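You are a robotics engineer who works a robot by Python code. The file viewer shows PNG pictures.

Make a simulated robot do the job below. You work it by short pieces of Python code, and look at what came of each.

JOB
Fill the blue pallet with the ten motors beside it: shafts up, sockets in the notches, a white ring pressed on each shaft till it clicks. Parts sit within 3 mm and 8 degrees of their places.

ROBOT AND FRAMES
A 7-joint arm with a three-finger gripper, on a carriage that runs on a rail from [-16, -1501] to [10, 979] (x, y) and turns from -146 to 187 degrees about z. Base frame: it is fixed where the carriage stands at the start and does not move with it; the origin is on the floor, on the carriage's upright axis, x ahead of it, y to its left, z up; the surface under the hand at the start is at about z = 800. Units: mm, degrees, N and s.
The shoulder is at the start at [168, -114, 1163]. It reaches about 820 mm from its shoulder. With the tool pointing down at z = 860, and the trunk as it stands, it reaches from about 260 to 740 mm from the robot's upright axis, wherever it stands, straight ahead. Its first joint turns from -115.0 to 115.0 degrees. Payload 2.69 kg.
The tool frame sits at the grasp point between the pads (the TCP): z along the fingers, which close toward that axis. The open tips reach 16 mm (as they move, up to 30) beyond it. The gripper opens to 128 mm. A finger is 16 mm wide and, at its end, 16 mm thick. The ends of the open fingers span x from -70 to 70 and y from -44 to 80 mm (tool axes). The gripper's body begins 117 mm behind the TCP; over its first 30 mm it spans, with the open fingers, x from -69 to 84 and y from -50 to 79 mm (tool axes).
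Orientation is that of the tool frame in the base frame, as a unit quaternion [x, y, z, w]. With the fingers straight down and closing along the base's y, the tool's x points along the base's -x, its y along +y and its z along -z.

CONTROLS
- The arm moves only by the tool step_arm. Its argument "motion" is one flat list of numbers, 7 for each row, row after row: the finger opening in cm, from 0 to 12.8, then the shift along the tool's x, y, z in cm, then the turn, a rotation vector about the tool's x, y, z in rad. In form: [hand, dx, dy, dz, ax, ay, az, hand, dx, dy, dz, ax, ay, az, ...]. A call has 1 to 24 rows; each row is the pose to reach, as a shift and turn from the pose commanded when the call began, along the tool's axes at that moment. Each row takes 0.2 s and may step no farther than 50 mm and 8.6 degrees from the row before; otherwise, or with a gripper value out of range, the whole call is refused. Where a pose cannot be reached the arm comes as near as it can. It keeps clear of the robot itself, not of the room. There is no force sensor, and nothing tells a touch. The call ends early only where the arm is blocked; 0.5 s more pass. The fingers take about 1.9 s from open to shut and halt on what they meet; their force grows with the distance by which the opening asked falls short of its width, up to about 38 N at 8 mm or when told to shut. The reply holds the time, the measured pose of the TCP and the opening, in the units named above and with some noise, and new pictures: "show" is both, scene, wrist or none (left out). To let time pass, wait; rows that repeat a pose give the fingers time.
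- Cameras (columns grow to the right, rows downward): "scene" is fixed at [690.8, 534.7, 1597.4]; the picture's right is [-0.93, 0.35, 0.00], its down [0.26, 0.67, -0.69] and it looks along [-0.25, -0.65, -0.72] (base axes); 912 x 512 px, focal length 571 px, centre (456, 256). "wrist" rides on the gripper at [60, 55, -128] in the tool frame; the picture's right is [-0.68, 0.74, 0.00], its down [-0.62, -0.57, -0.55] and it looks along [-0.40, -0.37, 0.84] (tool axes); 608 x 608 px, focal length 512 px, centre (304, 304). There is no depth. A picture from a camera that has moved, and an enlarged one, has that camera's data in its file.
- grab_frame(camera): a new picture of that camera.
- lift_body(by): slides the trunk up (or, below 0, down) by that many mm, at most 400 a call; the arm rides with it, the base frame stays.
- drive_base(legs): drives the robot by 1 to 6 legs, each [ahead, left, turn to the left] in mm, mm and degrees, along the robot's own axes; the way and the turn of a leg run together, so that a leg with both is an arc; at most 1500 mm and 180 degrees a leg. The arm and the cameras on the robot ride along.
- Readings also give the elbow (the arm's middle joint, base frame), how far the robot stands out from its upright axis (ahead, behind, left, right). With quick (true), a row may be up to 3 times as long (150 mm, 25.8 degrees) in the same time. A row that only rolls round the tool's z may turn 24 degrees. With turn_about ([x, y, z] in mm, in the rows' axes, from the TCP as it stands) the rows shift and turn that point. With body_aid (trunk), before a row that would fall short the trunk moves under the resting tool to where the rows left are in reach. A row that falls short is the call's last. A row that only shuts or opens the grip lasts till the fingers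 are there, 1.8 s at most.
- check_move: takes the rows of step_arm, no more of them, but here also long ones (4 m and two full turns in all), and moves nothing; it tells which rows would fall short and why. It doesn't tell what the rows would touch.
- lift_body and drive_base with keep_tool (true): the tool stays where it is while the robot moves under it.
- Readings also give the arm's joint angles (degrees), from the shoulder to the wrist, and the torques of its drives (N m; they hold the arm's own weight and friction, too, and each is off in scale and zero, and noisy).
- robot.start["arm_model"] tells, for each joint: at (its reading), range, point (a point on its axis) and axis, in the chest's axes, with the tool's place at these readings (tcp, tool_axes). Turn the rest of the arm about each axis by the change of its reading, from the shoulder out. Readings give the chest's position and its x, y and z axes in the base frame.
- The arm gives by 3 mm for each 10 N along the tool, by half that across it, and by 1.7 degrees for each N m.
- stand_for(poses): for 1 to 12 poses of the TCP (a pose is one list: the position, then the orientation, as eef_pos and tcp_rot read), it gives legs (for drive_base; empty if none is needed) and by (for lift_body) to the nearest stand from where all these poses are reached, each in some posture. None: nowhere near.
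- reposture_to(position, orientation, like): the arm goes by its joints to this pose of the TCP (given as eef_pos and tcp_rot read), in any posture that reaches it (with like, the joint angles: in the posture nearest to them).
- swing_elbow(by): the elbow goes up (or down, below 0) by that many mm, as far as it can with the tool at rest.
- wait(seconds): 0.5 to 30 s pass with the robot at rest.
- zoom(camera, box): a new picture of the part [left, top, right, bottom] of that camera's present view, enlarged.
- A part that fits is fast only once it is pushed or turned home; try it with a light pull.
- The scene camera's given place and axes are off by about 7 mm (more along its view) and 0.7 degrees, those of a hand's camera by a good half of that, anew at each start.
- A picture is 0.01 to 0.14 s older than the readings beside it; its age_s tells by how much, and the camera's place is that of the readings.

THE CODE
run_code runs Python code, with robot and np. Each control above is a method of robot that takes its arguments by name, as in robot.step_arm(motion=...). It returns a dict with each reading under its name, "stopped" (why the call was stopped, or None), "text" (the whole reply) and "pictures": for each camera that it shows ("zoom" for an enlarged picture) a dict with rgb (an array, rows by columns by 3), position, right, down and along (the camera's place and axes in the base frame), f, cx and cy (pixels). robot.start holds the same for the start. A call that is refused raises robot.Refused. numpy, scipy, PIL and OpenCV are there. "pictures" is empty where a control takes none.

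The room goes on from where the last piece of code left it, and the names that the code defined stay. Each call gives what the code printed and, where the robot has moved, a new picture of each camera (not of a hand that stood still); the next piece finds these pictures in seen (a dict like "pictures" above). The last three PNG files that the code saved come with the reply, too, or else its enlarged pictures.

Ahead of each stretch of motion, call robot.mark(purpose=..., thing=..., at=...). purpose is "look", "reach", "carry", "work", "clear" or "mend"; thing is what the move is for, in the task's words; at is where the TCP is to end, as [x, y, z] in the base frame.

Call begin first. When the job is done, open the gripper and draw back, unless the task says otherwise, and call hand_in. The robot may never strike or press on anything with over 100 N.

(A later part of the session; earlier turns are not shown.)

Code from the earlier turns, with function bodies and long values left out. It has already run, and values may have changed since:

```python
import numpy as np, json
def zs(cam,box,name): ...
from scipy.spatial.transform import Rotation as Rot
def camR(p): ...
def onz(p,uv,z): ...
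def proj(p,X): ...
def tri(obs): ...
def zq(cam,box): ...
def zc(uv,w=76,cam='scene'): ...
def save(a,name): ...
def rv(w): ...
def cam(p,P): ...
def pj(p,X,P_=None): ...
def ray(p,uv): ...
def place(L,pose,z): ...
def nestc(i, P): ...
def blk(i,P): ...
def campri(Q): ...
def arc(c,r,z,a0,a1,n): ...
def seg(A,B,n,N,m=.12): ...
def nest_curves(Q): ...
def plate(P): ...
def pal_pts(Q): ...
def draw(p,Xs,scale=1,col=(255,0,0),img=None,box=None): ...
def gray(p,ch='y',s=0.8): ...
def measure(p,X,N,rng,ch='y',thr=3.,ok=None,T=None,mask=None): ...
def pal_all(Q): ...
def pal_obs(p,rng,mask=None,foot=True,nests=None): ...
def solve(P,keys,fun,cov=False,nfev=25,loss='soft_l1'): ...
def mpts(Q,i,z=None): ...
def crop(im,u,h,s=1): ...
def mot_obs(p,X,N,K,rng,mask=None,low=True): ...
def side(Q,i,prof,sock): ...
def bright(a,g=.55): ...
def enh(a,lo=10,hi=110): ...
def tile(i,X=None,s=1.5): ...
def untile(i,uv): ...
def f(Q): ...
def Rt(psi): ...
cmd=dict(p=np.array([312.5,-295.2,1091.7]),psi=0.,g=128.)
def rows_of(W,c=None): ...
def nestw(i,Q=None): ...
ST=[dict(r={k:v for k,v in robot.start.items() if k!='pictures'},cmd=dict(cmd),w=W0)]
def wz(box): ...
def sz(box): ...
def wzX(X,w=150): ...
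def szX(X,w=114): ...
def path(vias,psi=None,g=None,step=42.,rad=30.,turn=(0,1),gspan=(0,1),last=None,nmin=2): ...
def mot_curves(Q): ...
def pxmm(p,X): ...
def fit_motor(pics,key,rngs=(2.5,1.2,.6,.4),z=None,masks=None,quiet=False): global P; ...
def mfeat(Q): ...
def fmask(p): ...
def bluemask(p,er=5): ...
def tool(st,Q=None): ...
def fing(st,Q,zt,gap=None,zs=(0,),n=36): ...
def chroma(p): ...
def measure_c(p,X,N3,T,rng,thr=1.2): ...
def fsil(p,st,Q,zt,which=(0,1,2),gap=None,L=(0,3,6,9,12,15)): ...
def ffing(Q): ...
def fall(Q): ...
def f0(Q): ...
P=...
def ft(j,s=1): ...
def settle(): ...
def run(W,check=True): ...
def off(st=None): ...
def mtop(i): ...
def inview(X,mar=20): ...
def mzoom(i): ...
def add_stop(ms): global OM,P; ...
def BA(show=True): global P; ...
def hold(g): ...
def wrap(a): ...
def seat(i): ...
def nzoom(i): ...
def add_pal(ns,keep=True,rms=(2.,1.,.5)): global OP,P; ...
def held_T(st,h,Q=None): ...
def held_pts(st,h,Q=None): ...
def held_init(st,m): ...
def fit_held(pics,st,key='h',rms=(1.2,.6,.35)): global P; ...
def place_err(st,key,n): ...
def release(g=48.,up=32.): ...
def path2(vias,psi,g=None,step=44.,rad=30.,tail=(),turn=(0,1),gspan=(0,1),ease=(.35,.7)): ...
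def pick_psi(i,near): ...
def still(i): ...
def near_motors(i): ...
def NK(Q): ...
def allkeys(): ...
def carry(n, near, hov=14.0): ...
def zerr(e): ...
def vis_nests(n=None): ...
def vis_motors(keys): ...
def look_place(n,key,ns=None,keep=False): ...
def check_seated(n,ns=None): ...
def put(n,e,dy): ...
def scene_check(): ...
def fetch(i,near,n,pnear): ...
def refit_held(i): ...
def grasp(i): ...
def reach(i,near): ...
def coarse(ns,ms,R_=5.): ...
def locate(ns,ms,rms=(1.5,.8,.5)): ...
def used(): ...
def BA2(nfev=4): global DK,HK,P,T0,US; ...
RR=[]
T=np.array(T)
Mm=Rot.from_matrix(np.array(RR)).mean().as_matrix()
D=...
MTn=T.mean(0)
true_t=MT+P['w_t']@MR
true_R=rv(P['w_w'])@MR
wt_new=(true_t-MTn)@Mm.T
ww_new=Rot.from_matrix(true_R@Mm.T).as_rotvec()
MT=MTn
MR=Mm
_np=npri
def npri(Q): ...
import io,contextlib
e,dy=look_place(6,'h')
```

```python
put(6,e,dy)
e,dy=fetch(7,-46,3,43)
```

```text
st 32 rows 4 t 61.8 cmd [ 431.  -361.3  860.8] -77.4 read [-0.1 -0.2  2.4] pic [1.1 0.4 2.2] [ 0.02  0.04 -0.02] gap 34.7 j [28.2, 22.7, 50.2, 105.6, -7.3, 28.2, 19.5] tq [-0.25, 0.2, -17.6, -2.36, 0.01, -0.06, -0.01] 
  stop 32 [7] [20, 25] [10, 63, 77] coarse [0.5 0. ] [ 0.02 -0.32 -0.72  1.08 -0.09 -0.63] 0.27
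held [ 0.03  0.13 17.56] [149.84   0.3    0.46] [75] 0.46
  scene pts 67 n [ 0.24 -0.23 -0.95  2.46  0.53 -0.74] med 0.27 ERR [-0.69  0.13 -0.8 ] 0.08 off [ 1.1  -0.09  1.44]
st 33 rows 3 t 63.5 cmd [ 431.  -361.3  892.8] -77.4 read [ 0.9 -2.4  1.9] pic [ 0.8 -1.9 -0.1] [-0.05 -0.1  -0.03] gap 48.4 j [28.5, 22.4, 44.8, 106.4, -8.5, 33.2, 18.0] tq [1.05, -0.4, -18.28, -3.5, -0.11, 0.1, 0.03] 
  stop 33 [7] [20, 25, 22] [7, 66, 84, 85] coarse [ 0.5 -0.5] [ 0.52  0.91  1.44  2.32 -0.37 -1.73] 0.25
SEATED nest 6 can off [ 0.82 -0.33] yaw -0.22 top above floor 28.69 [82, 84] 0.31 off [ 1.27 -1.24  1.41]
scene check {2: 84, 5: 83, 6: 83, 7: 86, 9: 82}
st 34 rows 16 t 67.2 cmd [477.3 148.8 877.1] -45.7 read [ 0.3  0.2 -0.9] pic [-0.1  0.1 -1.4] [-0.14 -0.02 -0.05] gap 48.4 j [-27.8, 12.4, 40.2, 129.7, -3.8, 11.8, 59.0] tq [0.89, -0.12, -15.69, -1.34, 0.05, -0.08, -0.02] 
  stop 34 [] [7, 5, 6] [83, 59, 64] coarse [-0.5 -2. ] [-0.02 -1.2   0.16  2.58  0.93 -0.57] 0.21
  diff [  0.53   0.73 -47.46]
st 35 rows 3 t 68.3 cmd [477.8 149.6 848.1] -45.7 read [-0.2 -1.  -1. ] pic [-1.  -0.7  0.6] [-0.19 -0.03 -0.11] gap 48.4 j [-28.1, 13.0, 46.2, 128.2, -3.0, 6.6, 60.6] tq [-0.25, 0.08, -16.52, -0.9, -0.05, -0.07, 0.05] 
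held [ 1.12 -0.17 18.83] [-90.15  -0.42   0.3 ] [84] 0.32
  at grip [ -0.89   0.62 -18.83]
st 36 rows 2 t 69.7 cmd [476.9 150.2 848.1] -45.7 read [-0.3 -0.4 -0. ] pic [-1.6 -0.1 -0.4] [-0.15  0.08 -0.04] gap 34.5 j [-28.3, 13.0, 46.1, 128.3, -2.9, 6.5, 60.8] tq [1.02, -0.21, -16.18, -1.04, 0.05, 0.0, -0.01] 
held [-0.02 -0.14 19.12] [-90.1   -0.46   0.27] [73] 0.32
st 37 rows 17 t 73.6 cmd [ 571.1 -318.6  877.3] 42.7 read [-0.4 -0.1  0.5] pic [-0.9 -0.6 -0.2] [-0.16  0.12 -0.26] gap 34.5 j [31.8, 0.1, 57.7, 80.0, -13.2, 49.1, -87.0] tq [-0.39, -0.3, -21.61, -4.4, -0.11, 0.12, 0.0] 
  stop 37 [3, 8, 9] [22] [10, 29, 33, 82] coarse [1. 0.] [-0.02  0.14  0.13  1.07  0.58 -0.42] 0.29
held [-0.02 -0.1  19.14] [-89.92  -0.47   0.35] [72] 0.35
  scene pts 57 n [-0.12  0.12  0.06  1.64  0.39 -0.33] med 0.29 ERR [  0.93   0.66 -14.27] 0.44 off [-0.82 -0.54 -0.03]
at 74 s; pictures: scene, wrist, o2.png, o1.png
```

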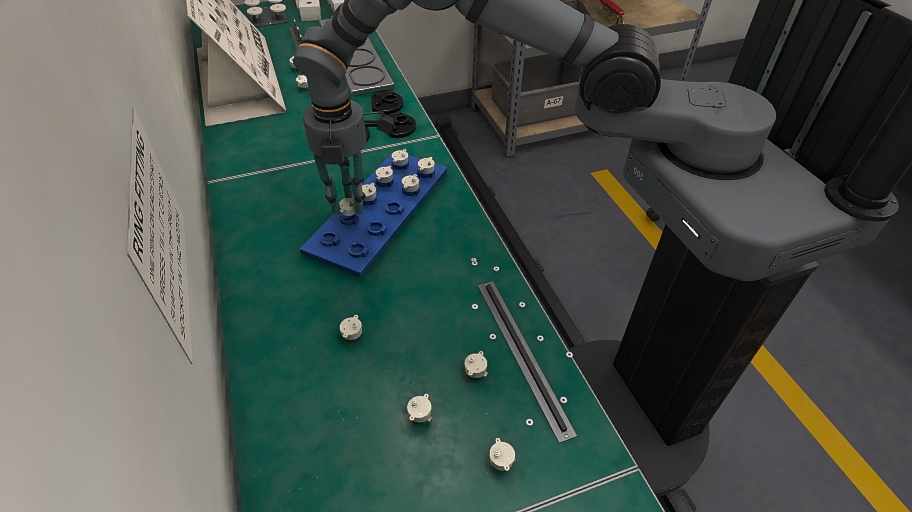

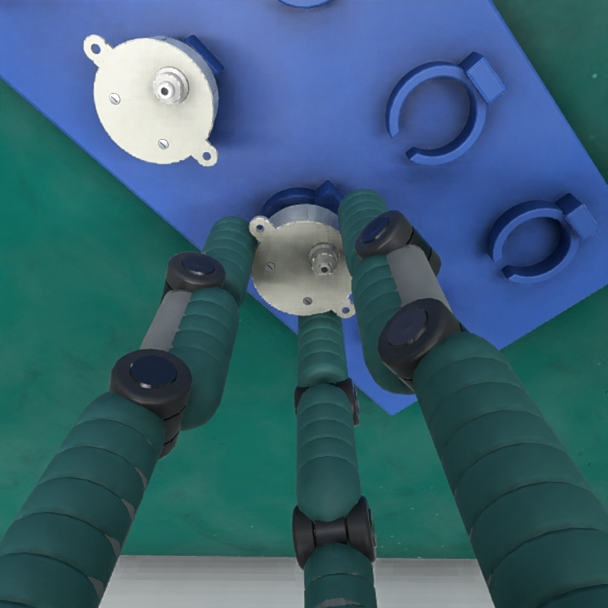

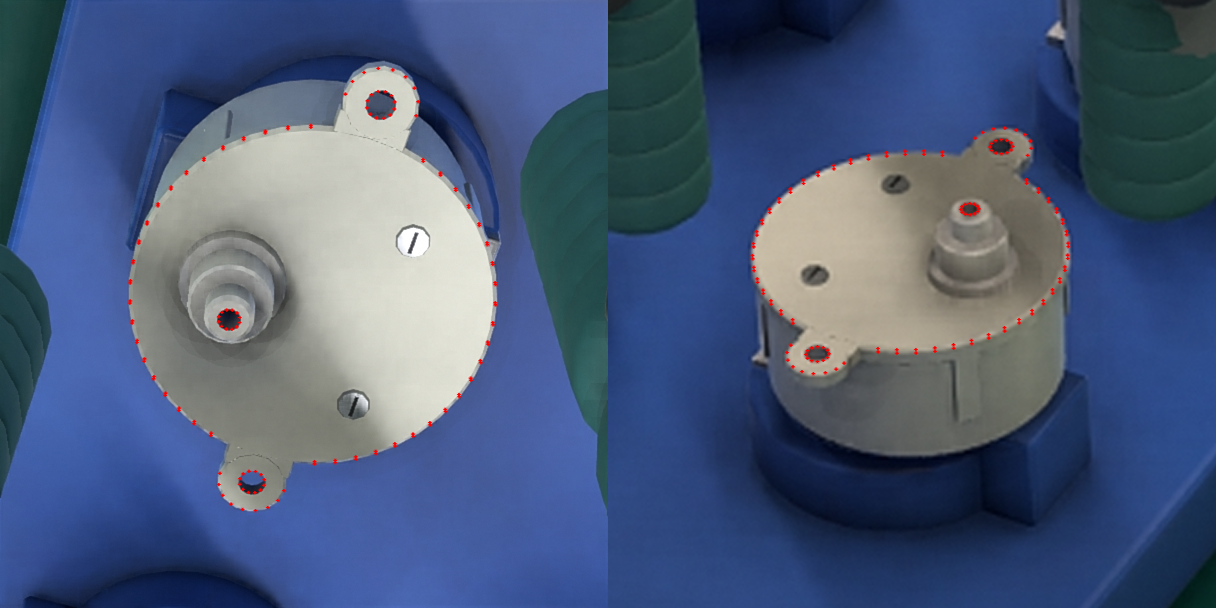

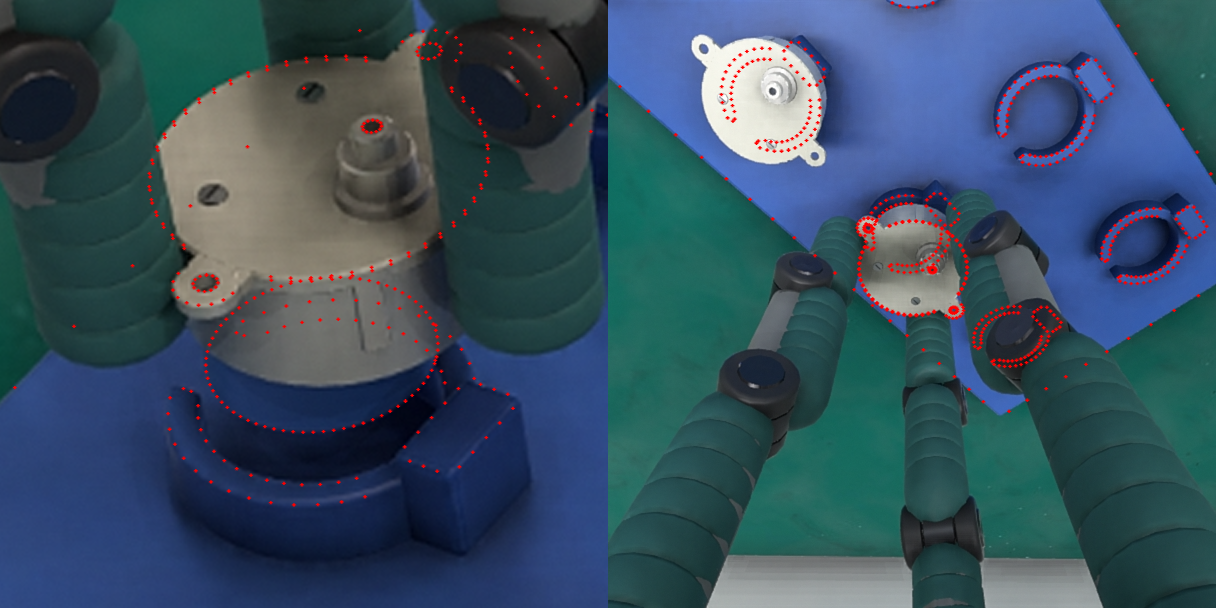

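```python
put(3,e,dy)
e,dy=fetch(6,101,7,-77)
```

```text
st 38 rows 2 t 74.4 cmd [ 571.8 -318.1  874.6] 42.9 read [ 0.3  0.4 -0.7] pic [-0.7  0.4 -1.1] [-0.19  0.1   0.06] gap 34.5 j [31.8, 0.0, 58.3, 79.8, -13.1, 48.7, -87.3] tq [0.43, -0.07, -22.05, -4.57, 0.01, -0.06, 0.02] 
  stop 38 [3, 8, 9] [22] [9, 29, 33, 82] coarse [ 0. -1.] [-0.56 -0.96  0.12  0.91  0.68 -0.91] 0.27
held [-0.04 -0.12 19.2 ] [-89.93  -0.42   0.32] [72] 0.31
  scene pts 56 n [-0.56 -0.98  0.13  0.94  0.72 -1.16] med 0.26 ERR [  0.73   0.31 -10.79] -0.01 off [-1.15 -0.65 -0.92]
st 39 rows 4 t 75.5 cmd [ 572.3 -317.9  863.9] 42.9 read [-1.1 -1.   0.1] pic [ 0.2 -0.8  0.2] [-0.15  0.13  0.01] gap 34.5 j [31.7, 0.0, 59.8, 79.2, -12.8, 47.6, -86.9] tq [0.52, -0.06, -21.02, -4.28, 0.07, -0.14, 0.01] 
  stop 39 [3, 8, 9] [22] [5, 29, 33, 82] coarse [-0.5  1. ] [-0.89  0.43 -0.45  0.44  0.41 -0.29] 0.28
held [-0.01 -0.1  19.14] [-89.92  -0.46   0.38] [73] 0.37
  scene pts 57 n [-0.9   0.39 -0.48  0.46  0.12 -0.35] med 0.3 ERR [-0.4  -0.21 -0.59] -0.06 off [-0.63 -0.39 -0.22]
st 40 rows 3 t 77.0 cmd [ 572.3 -317.9  895.9] 42.9 read [0.9 1.  0.1] pic [2.7 0.4 0.4] [-0.16  0.03  0.06] gap 48.6 j [31.8, -0.2, 55.5, 79.8, -14.0, 51.9, -88.0] tq [0.41, -0.13, -22.12, -4.22, -0.11, 0.14, 0.0] 
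  stop 40 [8, 9] [22] [27, 33, 81] coarse [-2.  0.] [-1.78  0.29 -1.49  0.44  0.76 -1.01] 0.23
SEATED nest 3 can off [0.61 0.09] yaw -0.04 top above floor 28.56 [83, 82] 0.34 off [ 0.97  0.57 -1.11]
scene check {2: 84, 5: 83, 6: 83, 9: 82}
st 41 rows 14 t 80.2 cmd [573.  122.8 877.1] 100.9 read [ 0.3 -0.3 -1.6] pic [ 0.8 -1.4 -1.5] [ 0.11 -0.01 -0.04] gap 48.6 j [2.5, -22.4, 48.8, 103.4, -8.1, 32.2, -89.3] tq [0.69, -0.04, -18.81, -3.42, 0.03, 0.01, -0.01] 
  stop 41 [] [6] [83] coarse [-0.5  0. ] [-0.11  0.27 -0.11  0.17  0.13 -0.23] 0.22
  diff [ -0.42   0.41 -46.94]
st 42 rows 3 t 81.3 cmd [572.6 123.2 848.6] 100.9 read [-0.4 -0.6 -0. ] pic [ 0.6  0.1 -0.3] [ 0.01  0.01 -0.17] gap 48.6 j [2.5, -22.5, 53.3, 102.6, -6.8, 27.9, -88.2] tq [0.77, -0.34, -19.56, -2.53, 0.05, 0.0, 0.05] 
held [-0.1  -0.06 18.84] [149.79  -0.19   0.41] [84] 0.35
  at grip [  0.04   0.12 -18.84]
st 43 rows 1 t 82.5 cmd [572.6 123.2 848.6] 100.9 read [-0.5 -0.6 -0.1] pic [ 0.5 -0.  -0.4] [ 0.01 -0.   -0.17] gap 34.4 j [2.5, -22.5, 53.3, 102.6, -6.9, 27.8, -88.1] tq [0.34, -0.14, -19.37, -2.82, -0.02, 0.05, 0.01] 
held [-0.12  0.12 18.97] [151.18  -0.33   0.23] [74] 0.4
st 44 rows 23 t 87.7 cmd [ 479.5 -316.4  877.2] -76.0 read [ 0.9  0.2 -0.2] pic [-0.6  0.1 -0.2] [-0.13 -0.11 -0.11] gap 34.4 j [23.0, 19.8, 48.1, 104.9, -8.0, 31.1, 25.5] tq [0.85, -0.38, -19.01, -3.4, -0.1, 0.07, 0.04] 
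  stop 44 [7, 8] [21, 25, 22, 26, 23] [10, 9, 59, 86, 49, 72, 54] coarse [1.  0.5] [ 1.16  0.62 -0.32  2.56 -0.29 -3.18] 0.27
held [-0.13  0.06 19.07] [151.2  -0.3   0.2] [75] 0.33
  scene pts 66 n [ 1.17  0.62 -0.33  2.56 -0.27 -3.17] med 0.27 ERR [ -0.77  -0.19 -14.04] 0.25 off [ 0.49  0.4  -0.35]
at 88 s; pictures: scene, wrist, o2.png, o1.png
```

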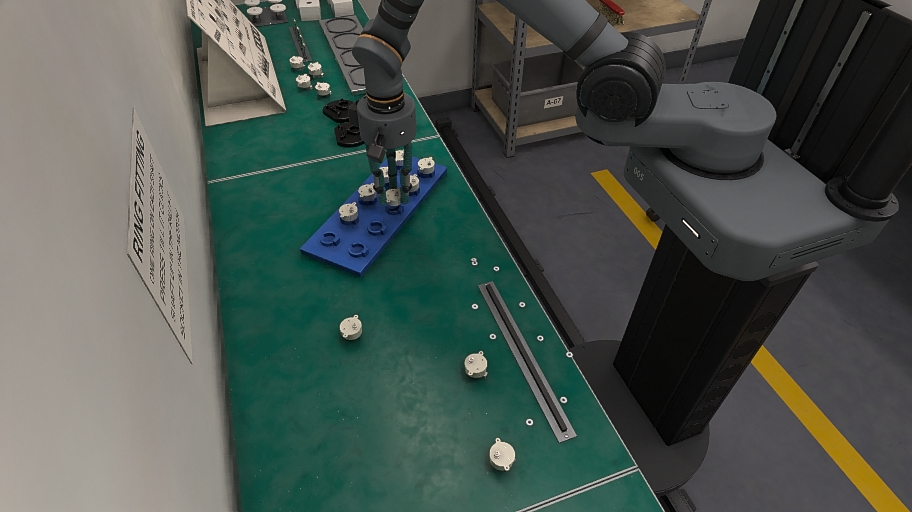

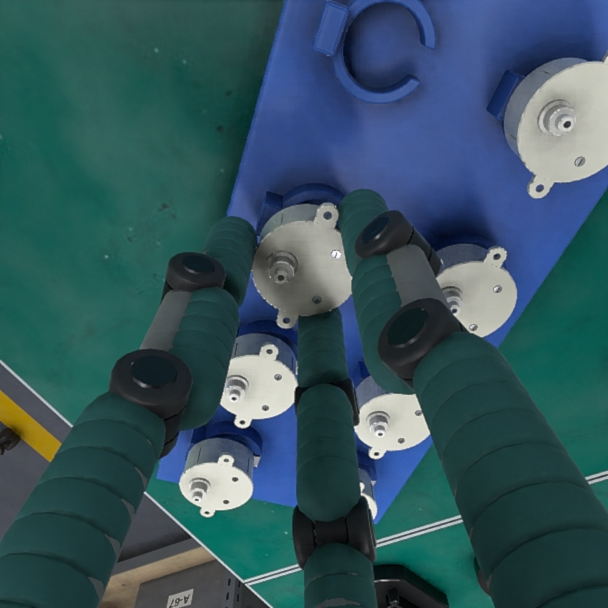

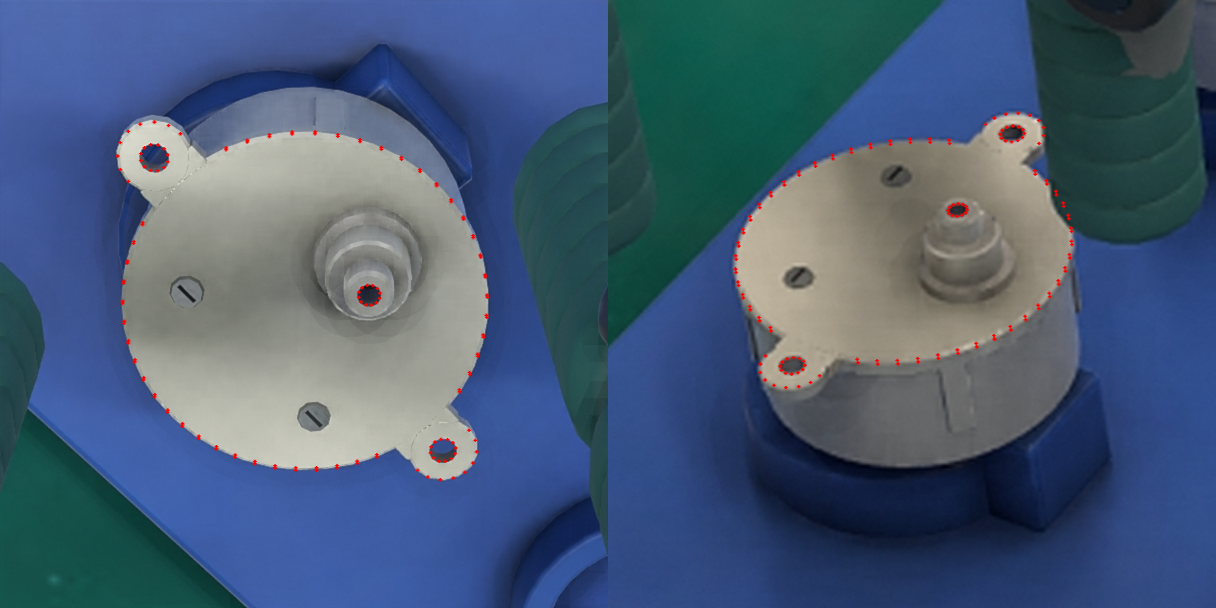

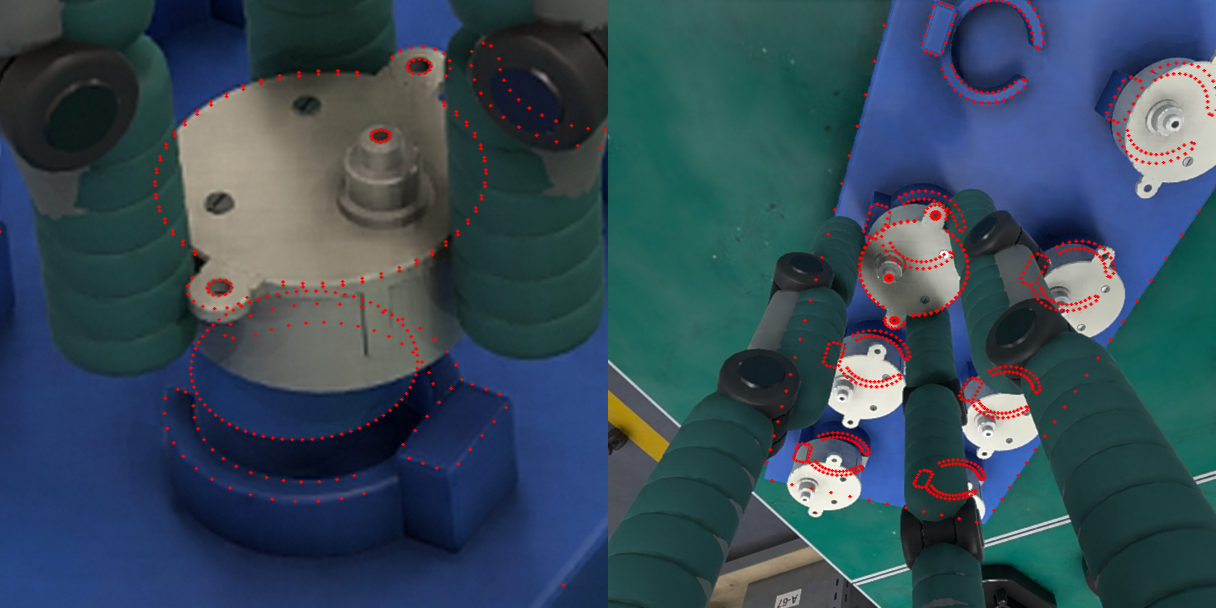

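```python
put(7,e,dy)
e,dy=fetch(2,-69,8,-77)
```

```text
st 45 rows 4 t 88.7 cmd [ 478.9 -316.6  863.2] -75.9 read [-0.1 -0.1  1.8] pic [ 1.3 -0.4  1.9] [-0.04 -0.   -0.13] gap 34.4 j [23.0, 19.9, 50.2, 104.4, -7.5, 29.3, 25.8] tq [0.29, -0.22, -19.45, -3.44, -0.07, -0.03, 0.04] 
  stop 45 [8] [21, 25, 26] [9, 69, 85, 75] coarse [0.  0.5] [-0.22  0.32 -1.44  2.9   0.34 -3.04] 0.22
held [-0.15  0.06 19.1 ] [151.19  -0.32   0.19] [75] 0.38
  scene pts 65 n [-0.28  0.32 -1.44  2.82  0.14 -2.88] med 0.24 ERR [-0.44  0.64 -1.07] 0.15 off [ 0.8  -0.35  0.66]
st 46 rows 3 t 90.0 cmd [ 478.9 -316.6  895.2] -75.9 read [-0.5  3.2 -1. ] pic [-0.6  2.2 -0.9] [-0.13 -0.17 -0.14] gap 48.3 j [22.9, 19.8, 45.0, 106.0, -8.6, 33.5, 24.8] tq [0.27, -0.36, -18.29, -3.52, -0.1, 0.09, 0.04] 
  stop 46 [8] [21, 25, 26, 23] [8, 73, 86, 84, 69] coarse [-0.5  0. ] [ 0.18  0.62 -0.52  4.22  1.12 -1.7 ] 0.21
SEATED nest 7 can off [ 0.39 -0.51] yaw -0.17 top above floor 28.62 [82, 83] 0.26 off [-0.77  2.49 -1.17]
scene check {2: 84, 5: 83, 9: 82}
st 47 rows 11 t 92.6 cmd [632.1 -55.1 877.1] -68.7 read [ 1.  -1.7  0.8] pic [ 1.1 -0.6  1.7] [ 0.01 -0.01 -0.  ] gap 48.3 j [-0.5, 8.2, 53.9, 89.3, -11.2, 42.9, 49.9] tq [-0.14, 0.05, -20.91, -3.68, 0.05, -0.07, 0.05] 
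  stop 47 [] [2] [81] coarse [ 0.  -0.5] [ 0.07 -0.57 -0.51  0.27 -0.06  0.13] 0.2
  diff [ -0.89   0.55 -49.68]
st 48 rows 3 t 93.6 cmd [631.2 -54.5 845.9] -68.7 read [-0.7  1.   1.9] pic [-0.5 -0.6  1.6] [-0.06 -0.09  0.03] gap 48.3 j [-0.8, 8.6, 58.2, 89.1, -9.8, 38.0, 51.2] tq [-0.06, 0.07, -21.08, -3.59, 0.05, -0.1, 0.05] 
held [-0.98  1.35 18.58] [150.    -0.2    0.28] [81] 0.44
  at grip [  1.64  -0.44 -18.57]
st 49 rows 2 t 94.7 cmd [632.9 -54.9 845.9] -68.7 read [0.3 0.9 2. ] pic [1.  0.5 1. ] [-0.    0.03 -0.07] gap 34.4 j [-0.8, 8.5, 58.5, 88.2, -10.0, 38.7, 51.1] tq [0.48, -0.15, -21.14, -3.63, -0.02, -0.04, 0.0] 
held [-0.    0.07 18.6 ] [152.72   0.53   0.21] [74] 0.42
st 50 rows 11 t 97.4 cmd [ 527.8 -271.7  876.8] -74.5 read [ 0.6  0.7 -2.8] pic [-0.1  0.6 -1.6] [-0.22  0.3   0.01] gap 34.4 j [16.8, 18.3, 50.3, 99.9, -9.6, 34.7, 31.1] tq [0.08, 0.01, -19.94, -3.04, 0.04, -0.04, 0.0] 
  stop 50 [4, 8, 9] [20, 25, 22, 26, 23, 27] [21, 9, 9, 58, 83, 70, 86, 41, 71] coarse [1.  0.5] [ 0.56  0.75 -1.37  3.03 -2.23 -1.02] 0.31
held [ 0.04  0.04 18.57] [152.8    0.51   0.19] [74] 0.44
  scene pts 65 n [ 0.53  0.77 -1.37  3.04 -2.37 -1.01] med 0.31 ERR [ -0.06  -0.58 -11.79] 0.04 off [ 0.54  0.83 -2.69]
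at 97 s; pictures: scene, wrist, o2.png, o1.png
```

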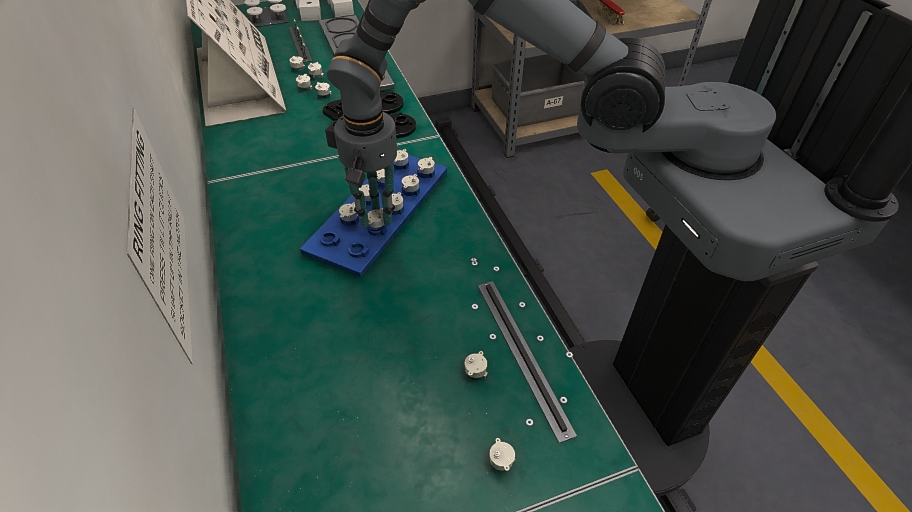

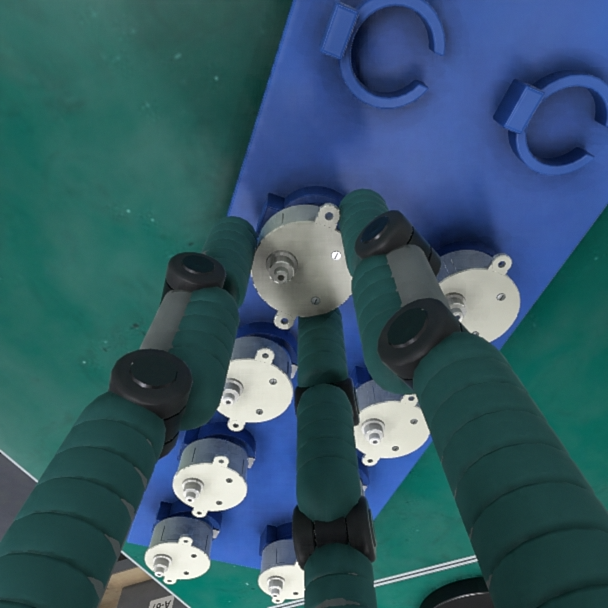

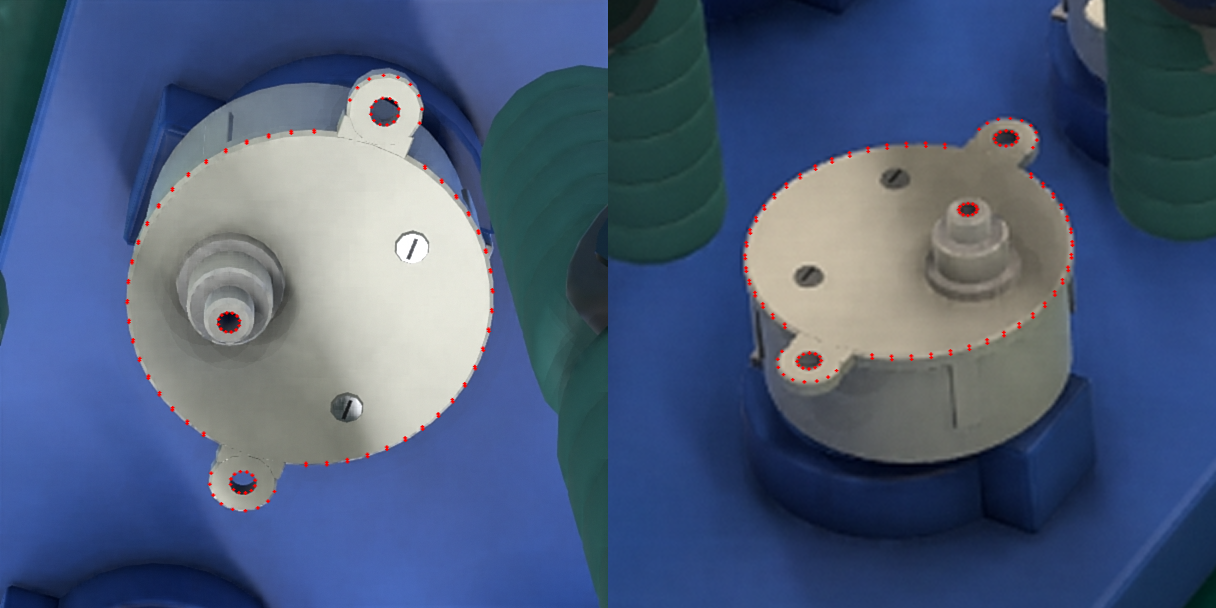

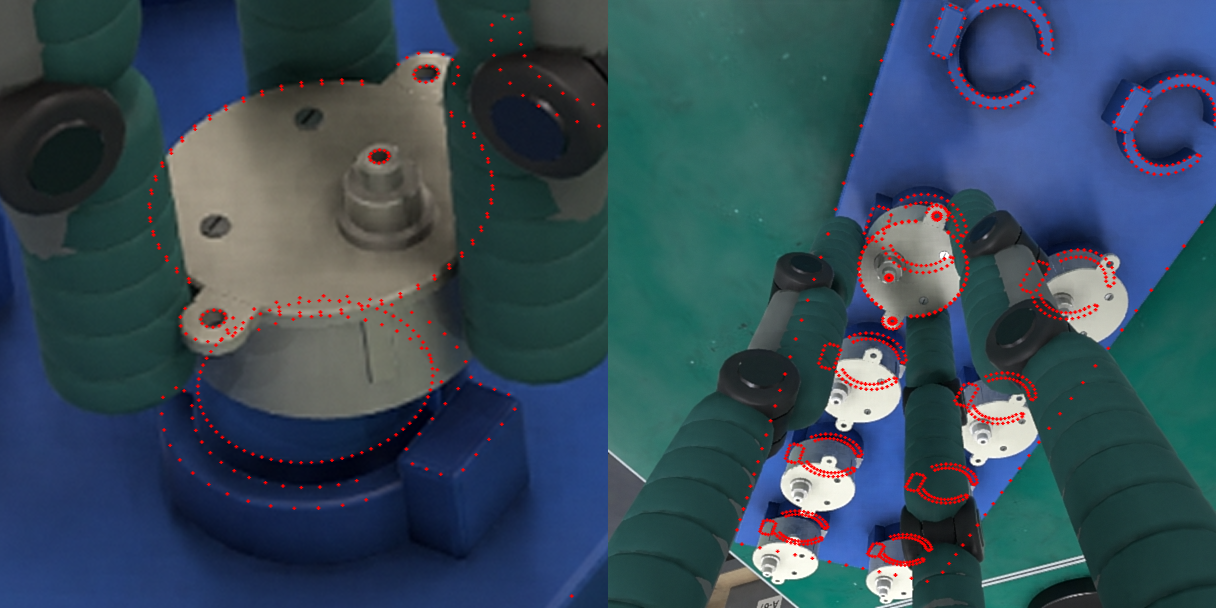

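```python
put(8,e,dy)
e,dy=fetch(9,-96,4,43)
```

```text
st 51 rows 4 t 98.4 cmd [ 527.8 -272.1  865.1] -74.5 read [0.5 0.2 0.8] pic [ 0.   0.6 -0.2] [-0.28  0.24  0.07] gap 34.4 j [16.9, 18.4, 51.8, 99.4, -9.3, 33.4, 31.2] tq [-0.13, 0.11, -19.88, -3.17, -0.02, -0.11, 0.05] 
  stop 51 [4, 9] [25, 22, 26, 27] [18, 10, 82, 76, 86, 72] coarse [ 0. -1.] [ 0.22  0.1   0.02  3.28 -1.84 -1.7 ] 0.29
held [ 0.03  0.04 18.56] [152.78   0.5    0.16] [74] 0.37
  scene pts 65 n [ 0.2   0.06  0.08  2.98 -1.78 -1.54] med 0.31 ERR [ 0.06  0.34 -3.14] -0.04 off [0.31 0.19 0.08]
Traceback (most recent call last):
  File "code46", line 1, in <module>
    put(8,e,dy)
    ~~~^^^^^^^^
  File "code34", line 81, in put
    assert abs(zerr(e))<1.3 and np.hypot(*e[:2])<1.5 and abs(P['h'][4:]).max()<.03,(e,P['h'])
           ^^^^^^^^^^^^^^^^^^^^^^^^^^^^^^^^^^^^^^^^^^^^^^^^^^^^^^^^^^^^^^^^^^^^^^^
AssertionError: (array([ 0.062,  0.342, -3.139]), array([ 0.119,  0.125, 18.335,  2.666,  0.008,  0.007]))
at 98 s; pictures: scene, wrist, o1.png
```

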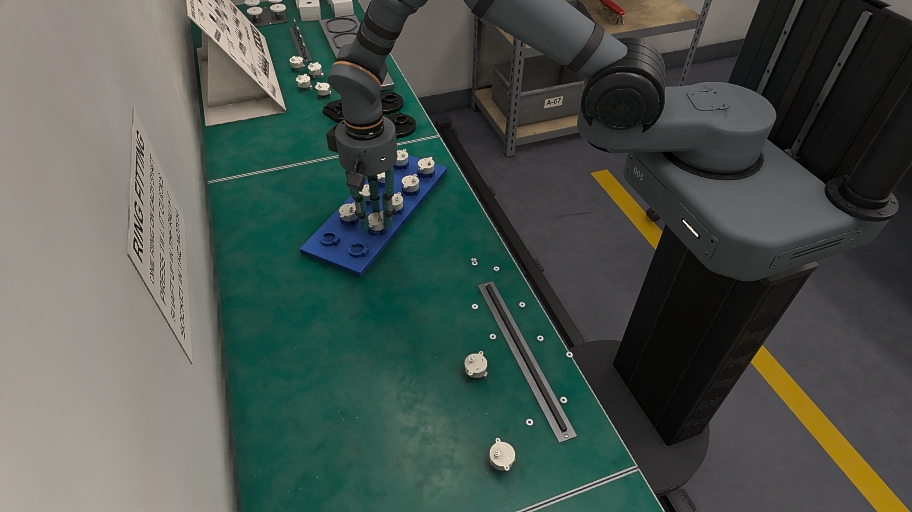

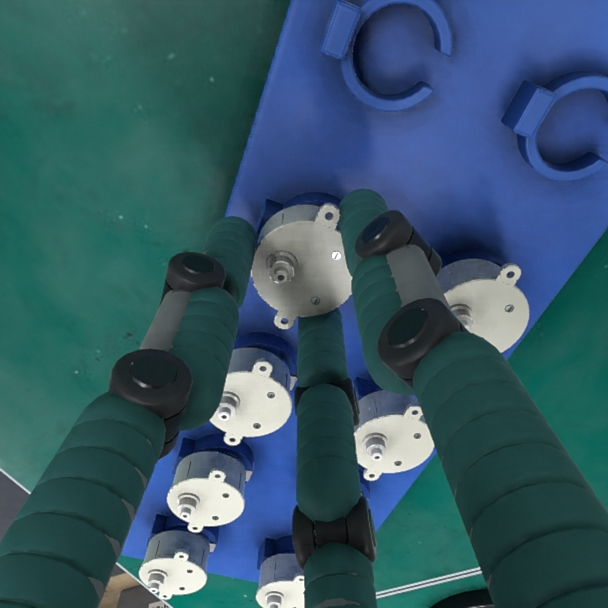

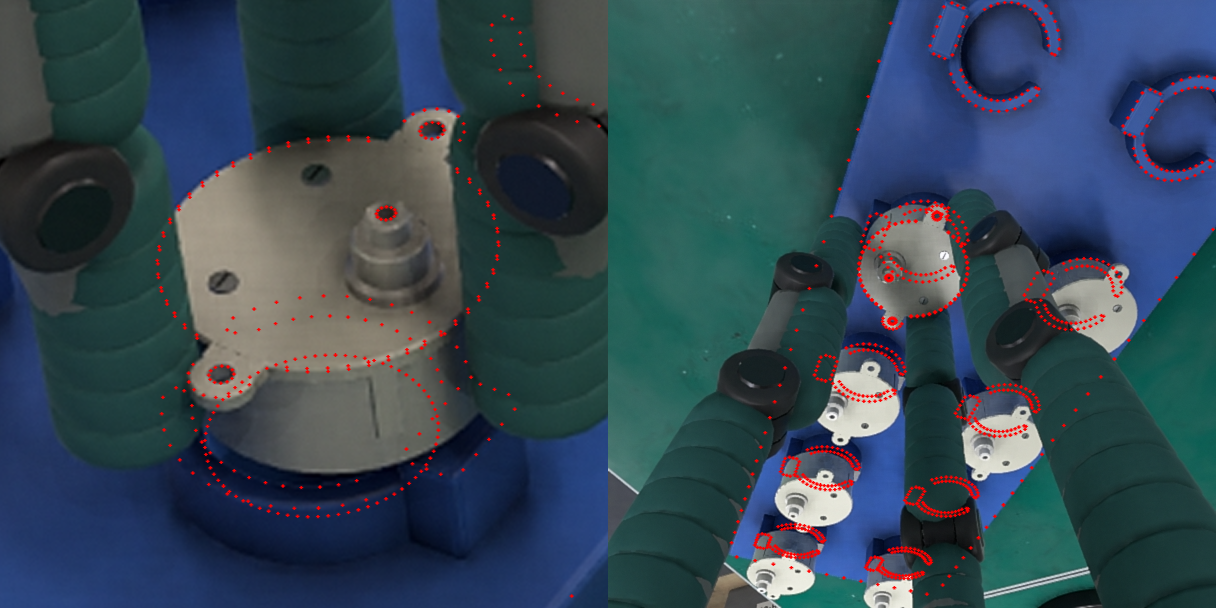

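```python
def finish(n):
    for it in range(3):
        e,dy=place_err(len(ST)-1,'h',n)
        if abs(zerr(e))<.9: break
        assert off()[2]<2.5,'resting on something'
        run([(*(cmd['p']+[.5*e[0],.5*e[1],zerr(e)-.4]),cmd['psi'],28.)]);look_place(n,'h')
    e,dy=place_err(len(ST)-1,'h',n)
    assert abs(zerr(e))<.9 and np.hypot(*e[:2])<1.5 and abs(P['h'][4:]).max()<.03,(e,P['h'])
    release();check_seated(n)
def put(n,e,dy):
    for it in range(4):
        h=-zerr(e);lat=np.hypot(*e[:2])
        if lat<1.0: break
        dz=min(0,11.3-h);k=.7
        run([(*(cmd['p']+[k*e[0],k*e[1],dz*.5]),cmd['psi']+dy*.5,28.),(*(cmd['p']+[k*e[0],k*e[1],dz]),cmd['psi']+dy*.5,28.)])
        e,dy=look_place(n,'h')
    else: raise RuntimeError('not aligned')
    p=cmd['p']+[.7*e[0],.7*e[1],0];dz=zerr(e);d1=min(0,11+dz);dz+=min(0,.6*off()[2])
    run([(*(p+[0,0,z]),cmd['psi']+dy*.5,28.) for z in (d1,d1+(dz-d1)*.35,d1+(dz-d1)*.8,dz-.4)])
    look_place(n,'h');finish(n)
finish(8)
e,dy=fetch(9,-96,4,43)
```

```text
st 52 rows 1 t 98.8 cmd [ 527.8 -272.   862.1] -74.5 read [0.  0.4 1.9] pic [0.5 0.3 1. ] [-0.29  0.08  0.12] gap 34.4 j [16.8, 18.5, 52.0, 99.8, -9.0, 32.7, 31.3] tq [0.57, 0.11, -19.69, -2.67, -0.05, 0.28, 0.0] 
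  stop 52 [4, 9] [25, 22, 26, 27] [18, 10, 84, 74, 85, 75] coarse [-1.  0.] [-0.71  0.63 -0.38  4.32 -1.49 -1.93] 0.29
held [ 0.07  0.07 18.48] [152.79   0.46   0.25] [75] 0.35
  scene pts 66 n [-0.73  0.58 -0.32  4.   -1.41 -1.75] med 0.29 ERR [ 0.46  0.04 -1.06] -0.06 off [-0.23  0.31  1.  ]
st 53 rows 3 t 100.3 cmd [ 527.8 -272.   894.1] -74.5 read [0.4 0.2 0.5] pic [ 0.9  1.3 -1.1] [ 0.05 -0.12 -0.07] gap 48.1 j [17.3, 18.1, 47.2, 100.4, -9.6, 37.5, 29.3] tq [0.97, -0.48, -18.95, -3.74, -0.1, 0.1, 0.01] 
  stop 53 [4, 9] [25, 22, 26, 27] [23, 8, 85, 71, 85, 84] coarse [-1.5 -3. ] [-1.38 -1.13  0.19  5.21 -2.95 -0.69] 0.27
SEATED nest 8 can off [-0.37  0.35] yaw 0.02 top above floor 28.83 [82, 85] 0.32 off [-0.41 -0.56 -0.45]
scene check {5: 83, 9: 82}
st 54 rows 16 t 104.0 cmd [488.6 231.  877.1] -96.4 read [-0.3  1.1 -0.6] pic [0.1 1.  0.2] [ 0.02 -0.06  0.13] gap 48.1 j [-39.8, 16.8, 43.9, 116.8, -5.4, 22.1, 113.6] tq [0.88, -0.05, -17.64, -2.11, 0.04, -0.08, -0.01] 
  stop 54 [] [9] [83] coarse [ 1.  -1.5] [ 0.88 -1.52 -0.93  0.16  0.04 -0.41] 0.22
  diff [ -0.62  -0.21 -47.79]
st 55 rows 3 t 105.0 cmd [488.  230.8 847.8] -96.4 read [ 1.5 -0.2 -0.3] pic [ 1.5 -0.5 -0.5] [ 0.03 -0.02 -0.01] gap 48.1 j [-39.9, 17.3, 49.2, 115.8, -4.0, 17.2, 114.3] tq [0.56, -0.12, -17.78, -2.2, 0.0, -0.06, 0.05] 
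held [ 1.55 -1.58 18.72] [-89.94  -0.24   0.13] [83] 0.3
  at grip [ -1.39   1.73 -18.72]
st 56 rows 2 t 106.2 cmd [486.6 232.5 847.8] -96.4 read [1.6 0.2 1.1] pic [1.7 0.6 0.3] [ 0.14 -0.16  0.09] gap 34.6 j [-40.2, 17.2, 49.0, 116.1, -4.0, 17.2, 114.7] tq [0.26, -0.08, -17.42, -2.19, -0.07, 0.01, 0.03] 
held [-0.41  0.32 19.67] [-89.79  -0.17   0.16] [70] 0.31
st 57 rows 18 t 110.5 cmd [ 619.5 -273.9  877.9] 43.0 read [ 1.3 -1.2  1. ] pic [ 2.1 -1.4  1.7] [ 0.02  0.07 -0.18] gap 34.6 j [27.6, -2.0, 61.8, 69.8, -15.1, 56.5, -83.5] tq [0.23, -0.33, -22.77, -4.57, -0.11, 0.02, -0.01] 
  stop 57 [4, 9] [23] [13, 29, 81] coarse [-1.  0.] [-1.02 -0.15 -1.22  0.26  0.09 -0.19] 0.25
held [-0.57  0.26 19.81] [-89.68  -0.13   0.11] [71] 0.32
  scene pts 53 n [-1.1  -0.18 -1.25  0.67 -0.14 -0.05] med 0.26 ERR [ -1.31   0.86 -14.73] 0.25 off [ 1.07 -1.51  0.49]
at 110 s; pictures: scene, wrist, o2.png, o1.png
```

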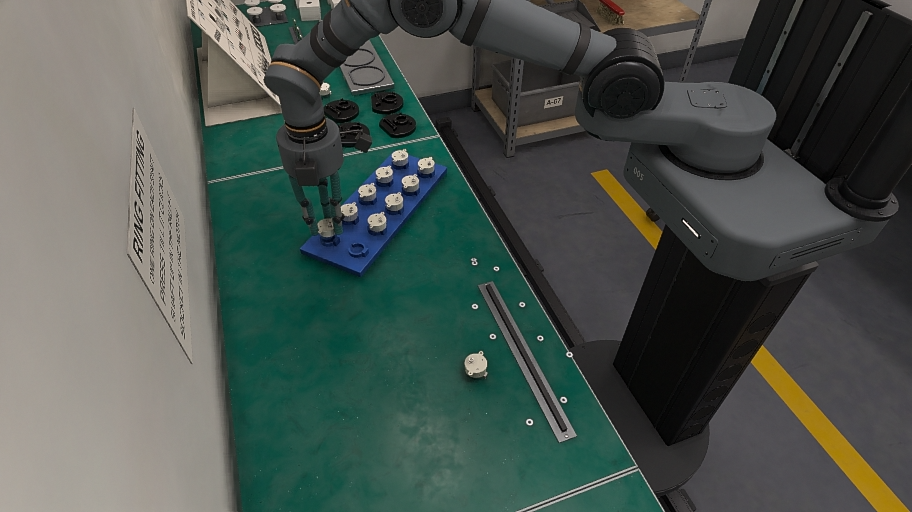

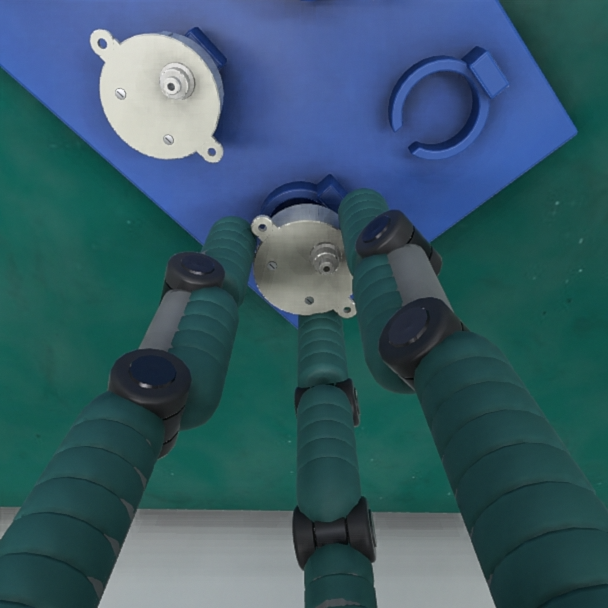

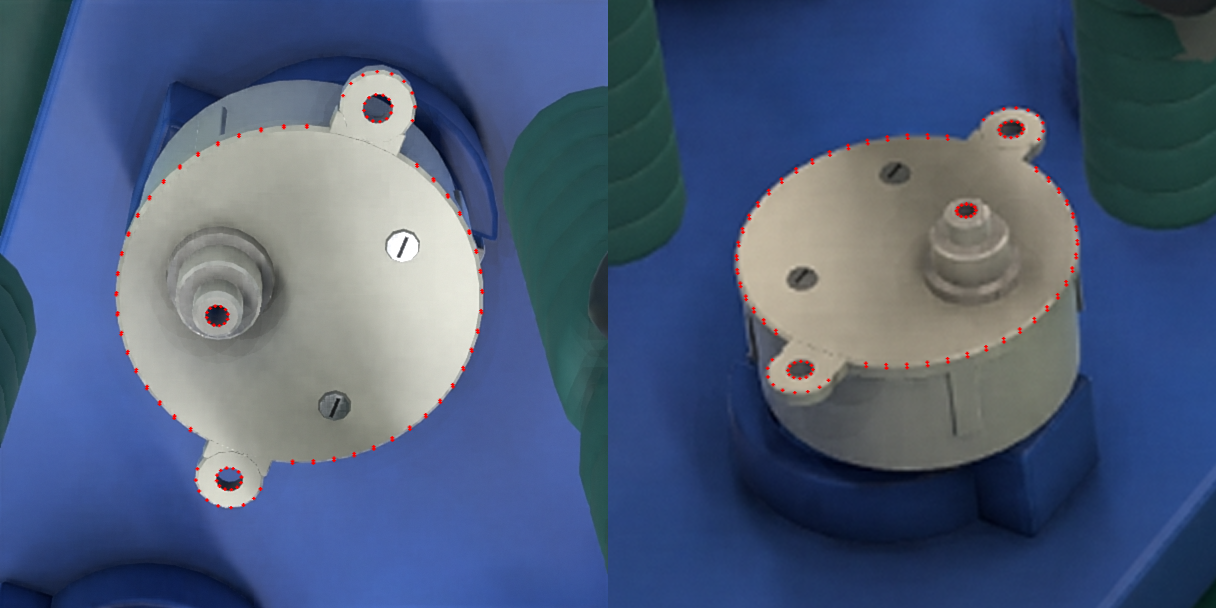

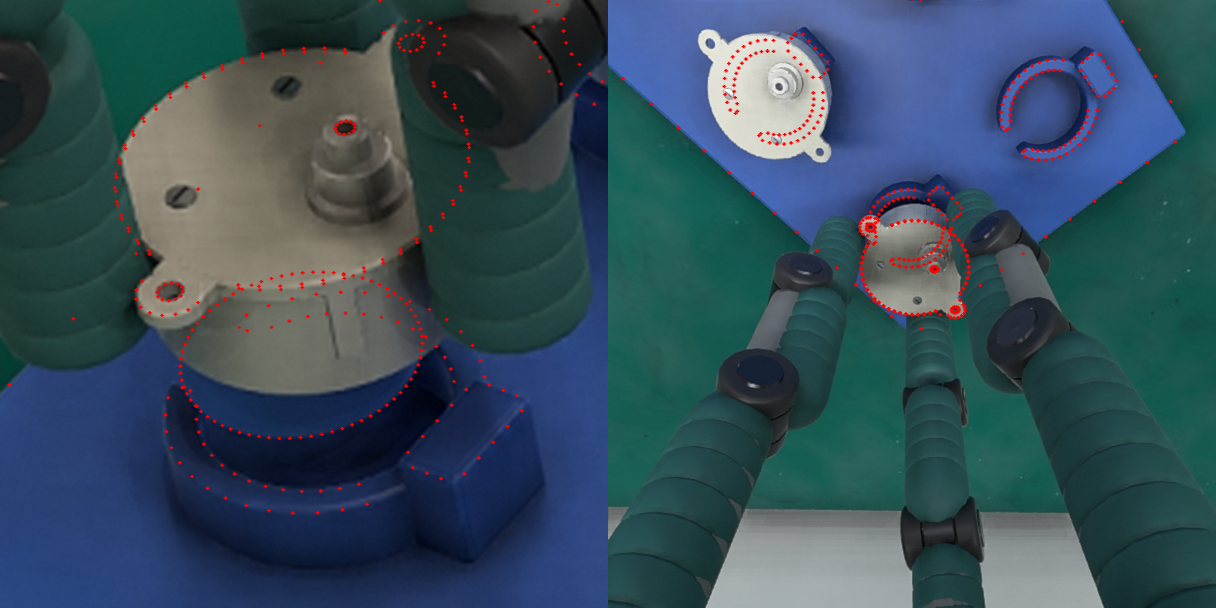

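```python
put(4,e,dy)
e,dy=fetch(5,104,9,-77)
```

```text
st 58 rows 2 t 111.1 cmd [ 618.5 -273.2  874.9] 43.1 read [ 0.1 -0.9  0.3] pic [ 0.4 -0.3 -0.1] [-0.05  0.01 -0.24] gap 34.6 j [27.5, -2.0, 61.9, 70.6, -14.8, 55.4, -83.1] tq [0.36, -0.08, -22.91, -4.29, 0.03, -0.01, 0.04] 
  stop 58 [4, 9] [23] [11, 29, 82] coarse [ 0.5 -1. ] [-0.14 -1.11 -0.03  0.23  0.3  -0.65] 0.23
held [-0.57  0.24 19.83] [-89.7   -0.1    0.05] [70] 0.28
  scene pts 52 n [-0.17 -1.14 -0.06  0.4   0.09 -0.59] med 0.24 ERR [  0.27   0.27 -11.15] 0.2 off [ 0.32 -1.46 -0.12]
st 59 rows 4 t 112.1 cmd [ 618.7 -273.1  863.8] 43.2 read [ 0.6 -1.3  0.7] pic [ 0.9 -0.2  2.2] [-0.12  0.02  0.17] gap 34.6 j [27.4, -2.0, 63.4, 70.2, -14.6, 54.0, -82.9] tq [-1.76, -0.74, -21.19, -4.2, 0.33, 0.26, -0.02] 
  stop 59 [4, 9] [23] [4, 29, 82] coarse [-1.  0.] [-0.37 -0.62 -1.79 -0.05  0.9  -1.45] 0.21
held [-0.56  0.24 19.82] [-89.67  -0.03   0.15] [71] 0.33
  scene pts 55 n [-0.38 -0.66 -1.81 -0.    0.64 -1.39] med 0.23 ERR [-0.1  -0.35 -0.59] -0.22 off [ 0.54 -0.9   0.39]
st 60 rows 3 t 113.6 cmd [ 618.7 -273.1  895.8] 43.2 read [ 1.4  1.7 -0.6] pic [0.5 1.1 0.6] [-0.18  0.01  0.21] gap 47.8 j [27.5, -2.2, 59.0, 71.6, -15.6, 57.7, -83.9] tq [0.58, -0.08, -22.23, -4.8, -0.13, 0.09, -0.01] 
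  stop 60 [9] [23] [28, 81] coarse [-1.  -0.5] [-0.73 -0.51 -1.13  0.05  0.44 -2.25] 0.26
SEATED nest 4 can off [0.06 0.23] yaw 0.02 top above floor 28.43 [83, 85] 0.3 off [-0.15  0.48 -0.57]
scene check {5: 83}
st 61 rows 13 t 116.6 cmd [467.2  82.3 877.1] 104.1 read [-0.5 -1.4 -0.5] pic [ 0.4 -1.5 -0.1] [-0.3   0.04 -0.24] gap 47.8 j [6.4, -28.0, 38.7, 134.5, -3.7, 8.0, -82.6] tq [0.92, -0.41, -15.08, -0.99, 0.03, -0.04, -0.01] 
  stop 61 [] [5] [83] coarse [-0.5 -1.5] [-0.23 -1.36  0.11  0.15  0.12 -0.19] 0.22
  diff [  0.13   2.13 -48.51]
st 62 rows 3 t 117.8 cmd [467.3  84.5 847.1] 104.1 read [-0.3 -0.9  0.3] pic [0.2 0.2 0.5] [-0.11  0.09 -0.22] gap 47.8 j [8.1, -31.2, 45.2, 132.5, -4.0, 2.8, -78.2] tq [1.04, -0.37, -15.1, -1.07, -0.09, -0.05, 0.04] 
held [ 1.78 -0.05 18.23] [149.63  -0.03   0.08] [83] 0.32
  at grip [  0.45  -1.75 -18.23]
st 63 rows 2 t 118.9 cmd [467.8  82.7 847.1] 104.1 read [-1.3 -0.6  0.8] pic [-1.   0.1  0. ] [-0.14  0.04  0.26] gap 33.7 j [8.4, -31.1, 45.2, 132.6, -4.2, 2.7, -78.7] tq [0.4, -0.15, -15.35, -0.87, -0.11, 0.11, 0.05] 
held [-0.22  0.08 18.49] [150.46   0.25  -0.07] [75] 0.42
st 64 rows 23 t 124.0 cmd [ 576.1 -227.   876.7] -76.8 read [ 0.9 -1.4 -0.8] pic [ 0.9 -0.1 -0.3] [-0.06  0.    0.03] gap 34.4 j [14.7, 12.5, 52.5, 92.8, -10.5, 40.3, 39.2] tq [1.08, -0.28, -20.45, -3.98, -0.07, 0.09, 0.05] 
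  stop 64 [9] [26, 23, 27, 28, 24] [11, 84, 56, 85, 72, 48] coarse [-0.5 -1. ] [ 0.13 -0.9  -0.08  1.25 -0.39 -1.35] 0.27
held [-0.15  0.06 18.45] [150.62   0.22  -0.  ] [76] 0.41
  scene pts 59 n [ 0.13 -0.92 -0.05  1.1  -0.3  -1.27] med 0.28 ERR [ -1.07   1.28 -14.38] 0.18 off [ 1.03 -1.15 -0.31]
at 124 s; pictures: scene, wrist, o2.png, o1.png
```

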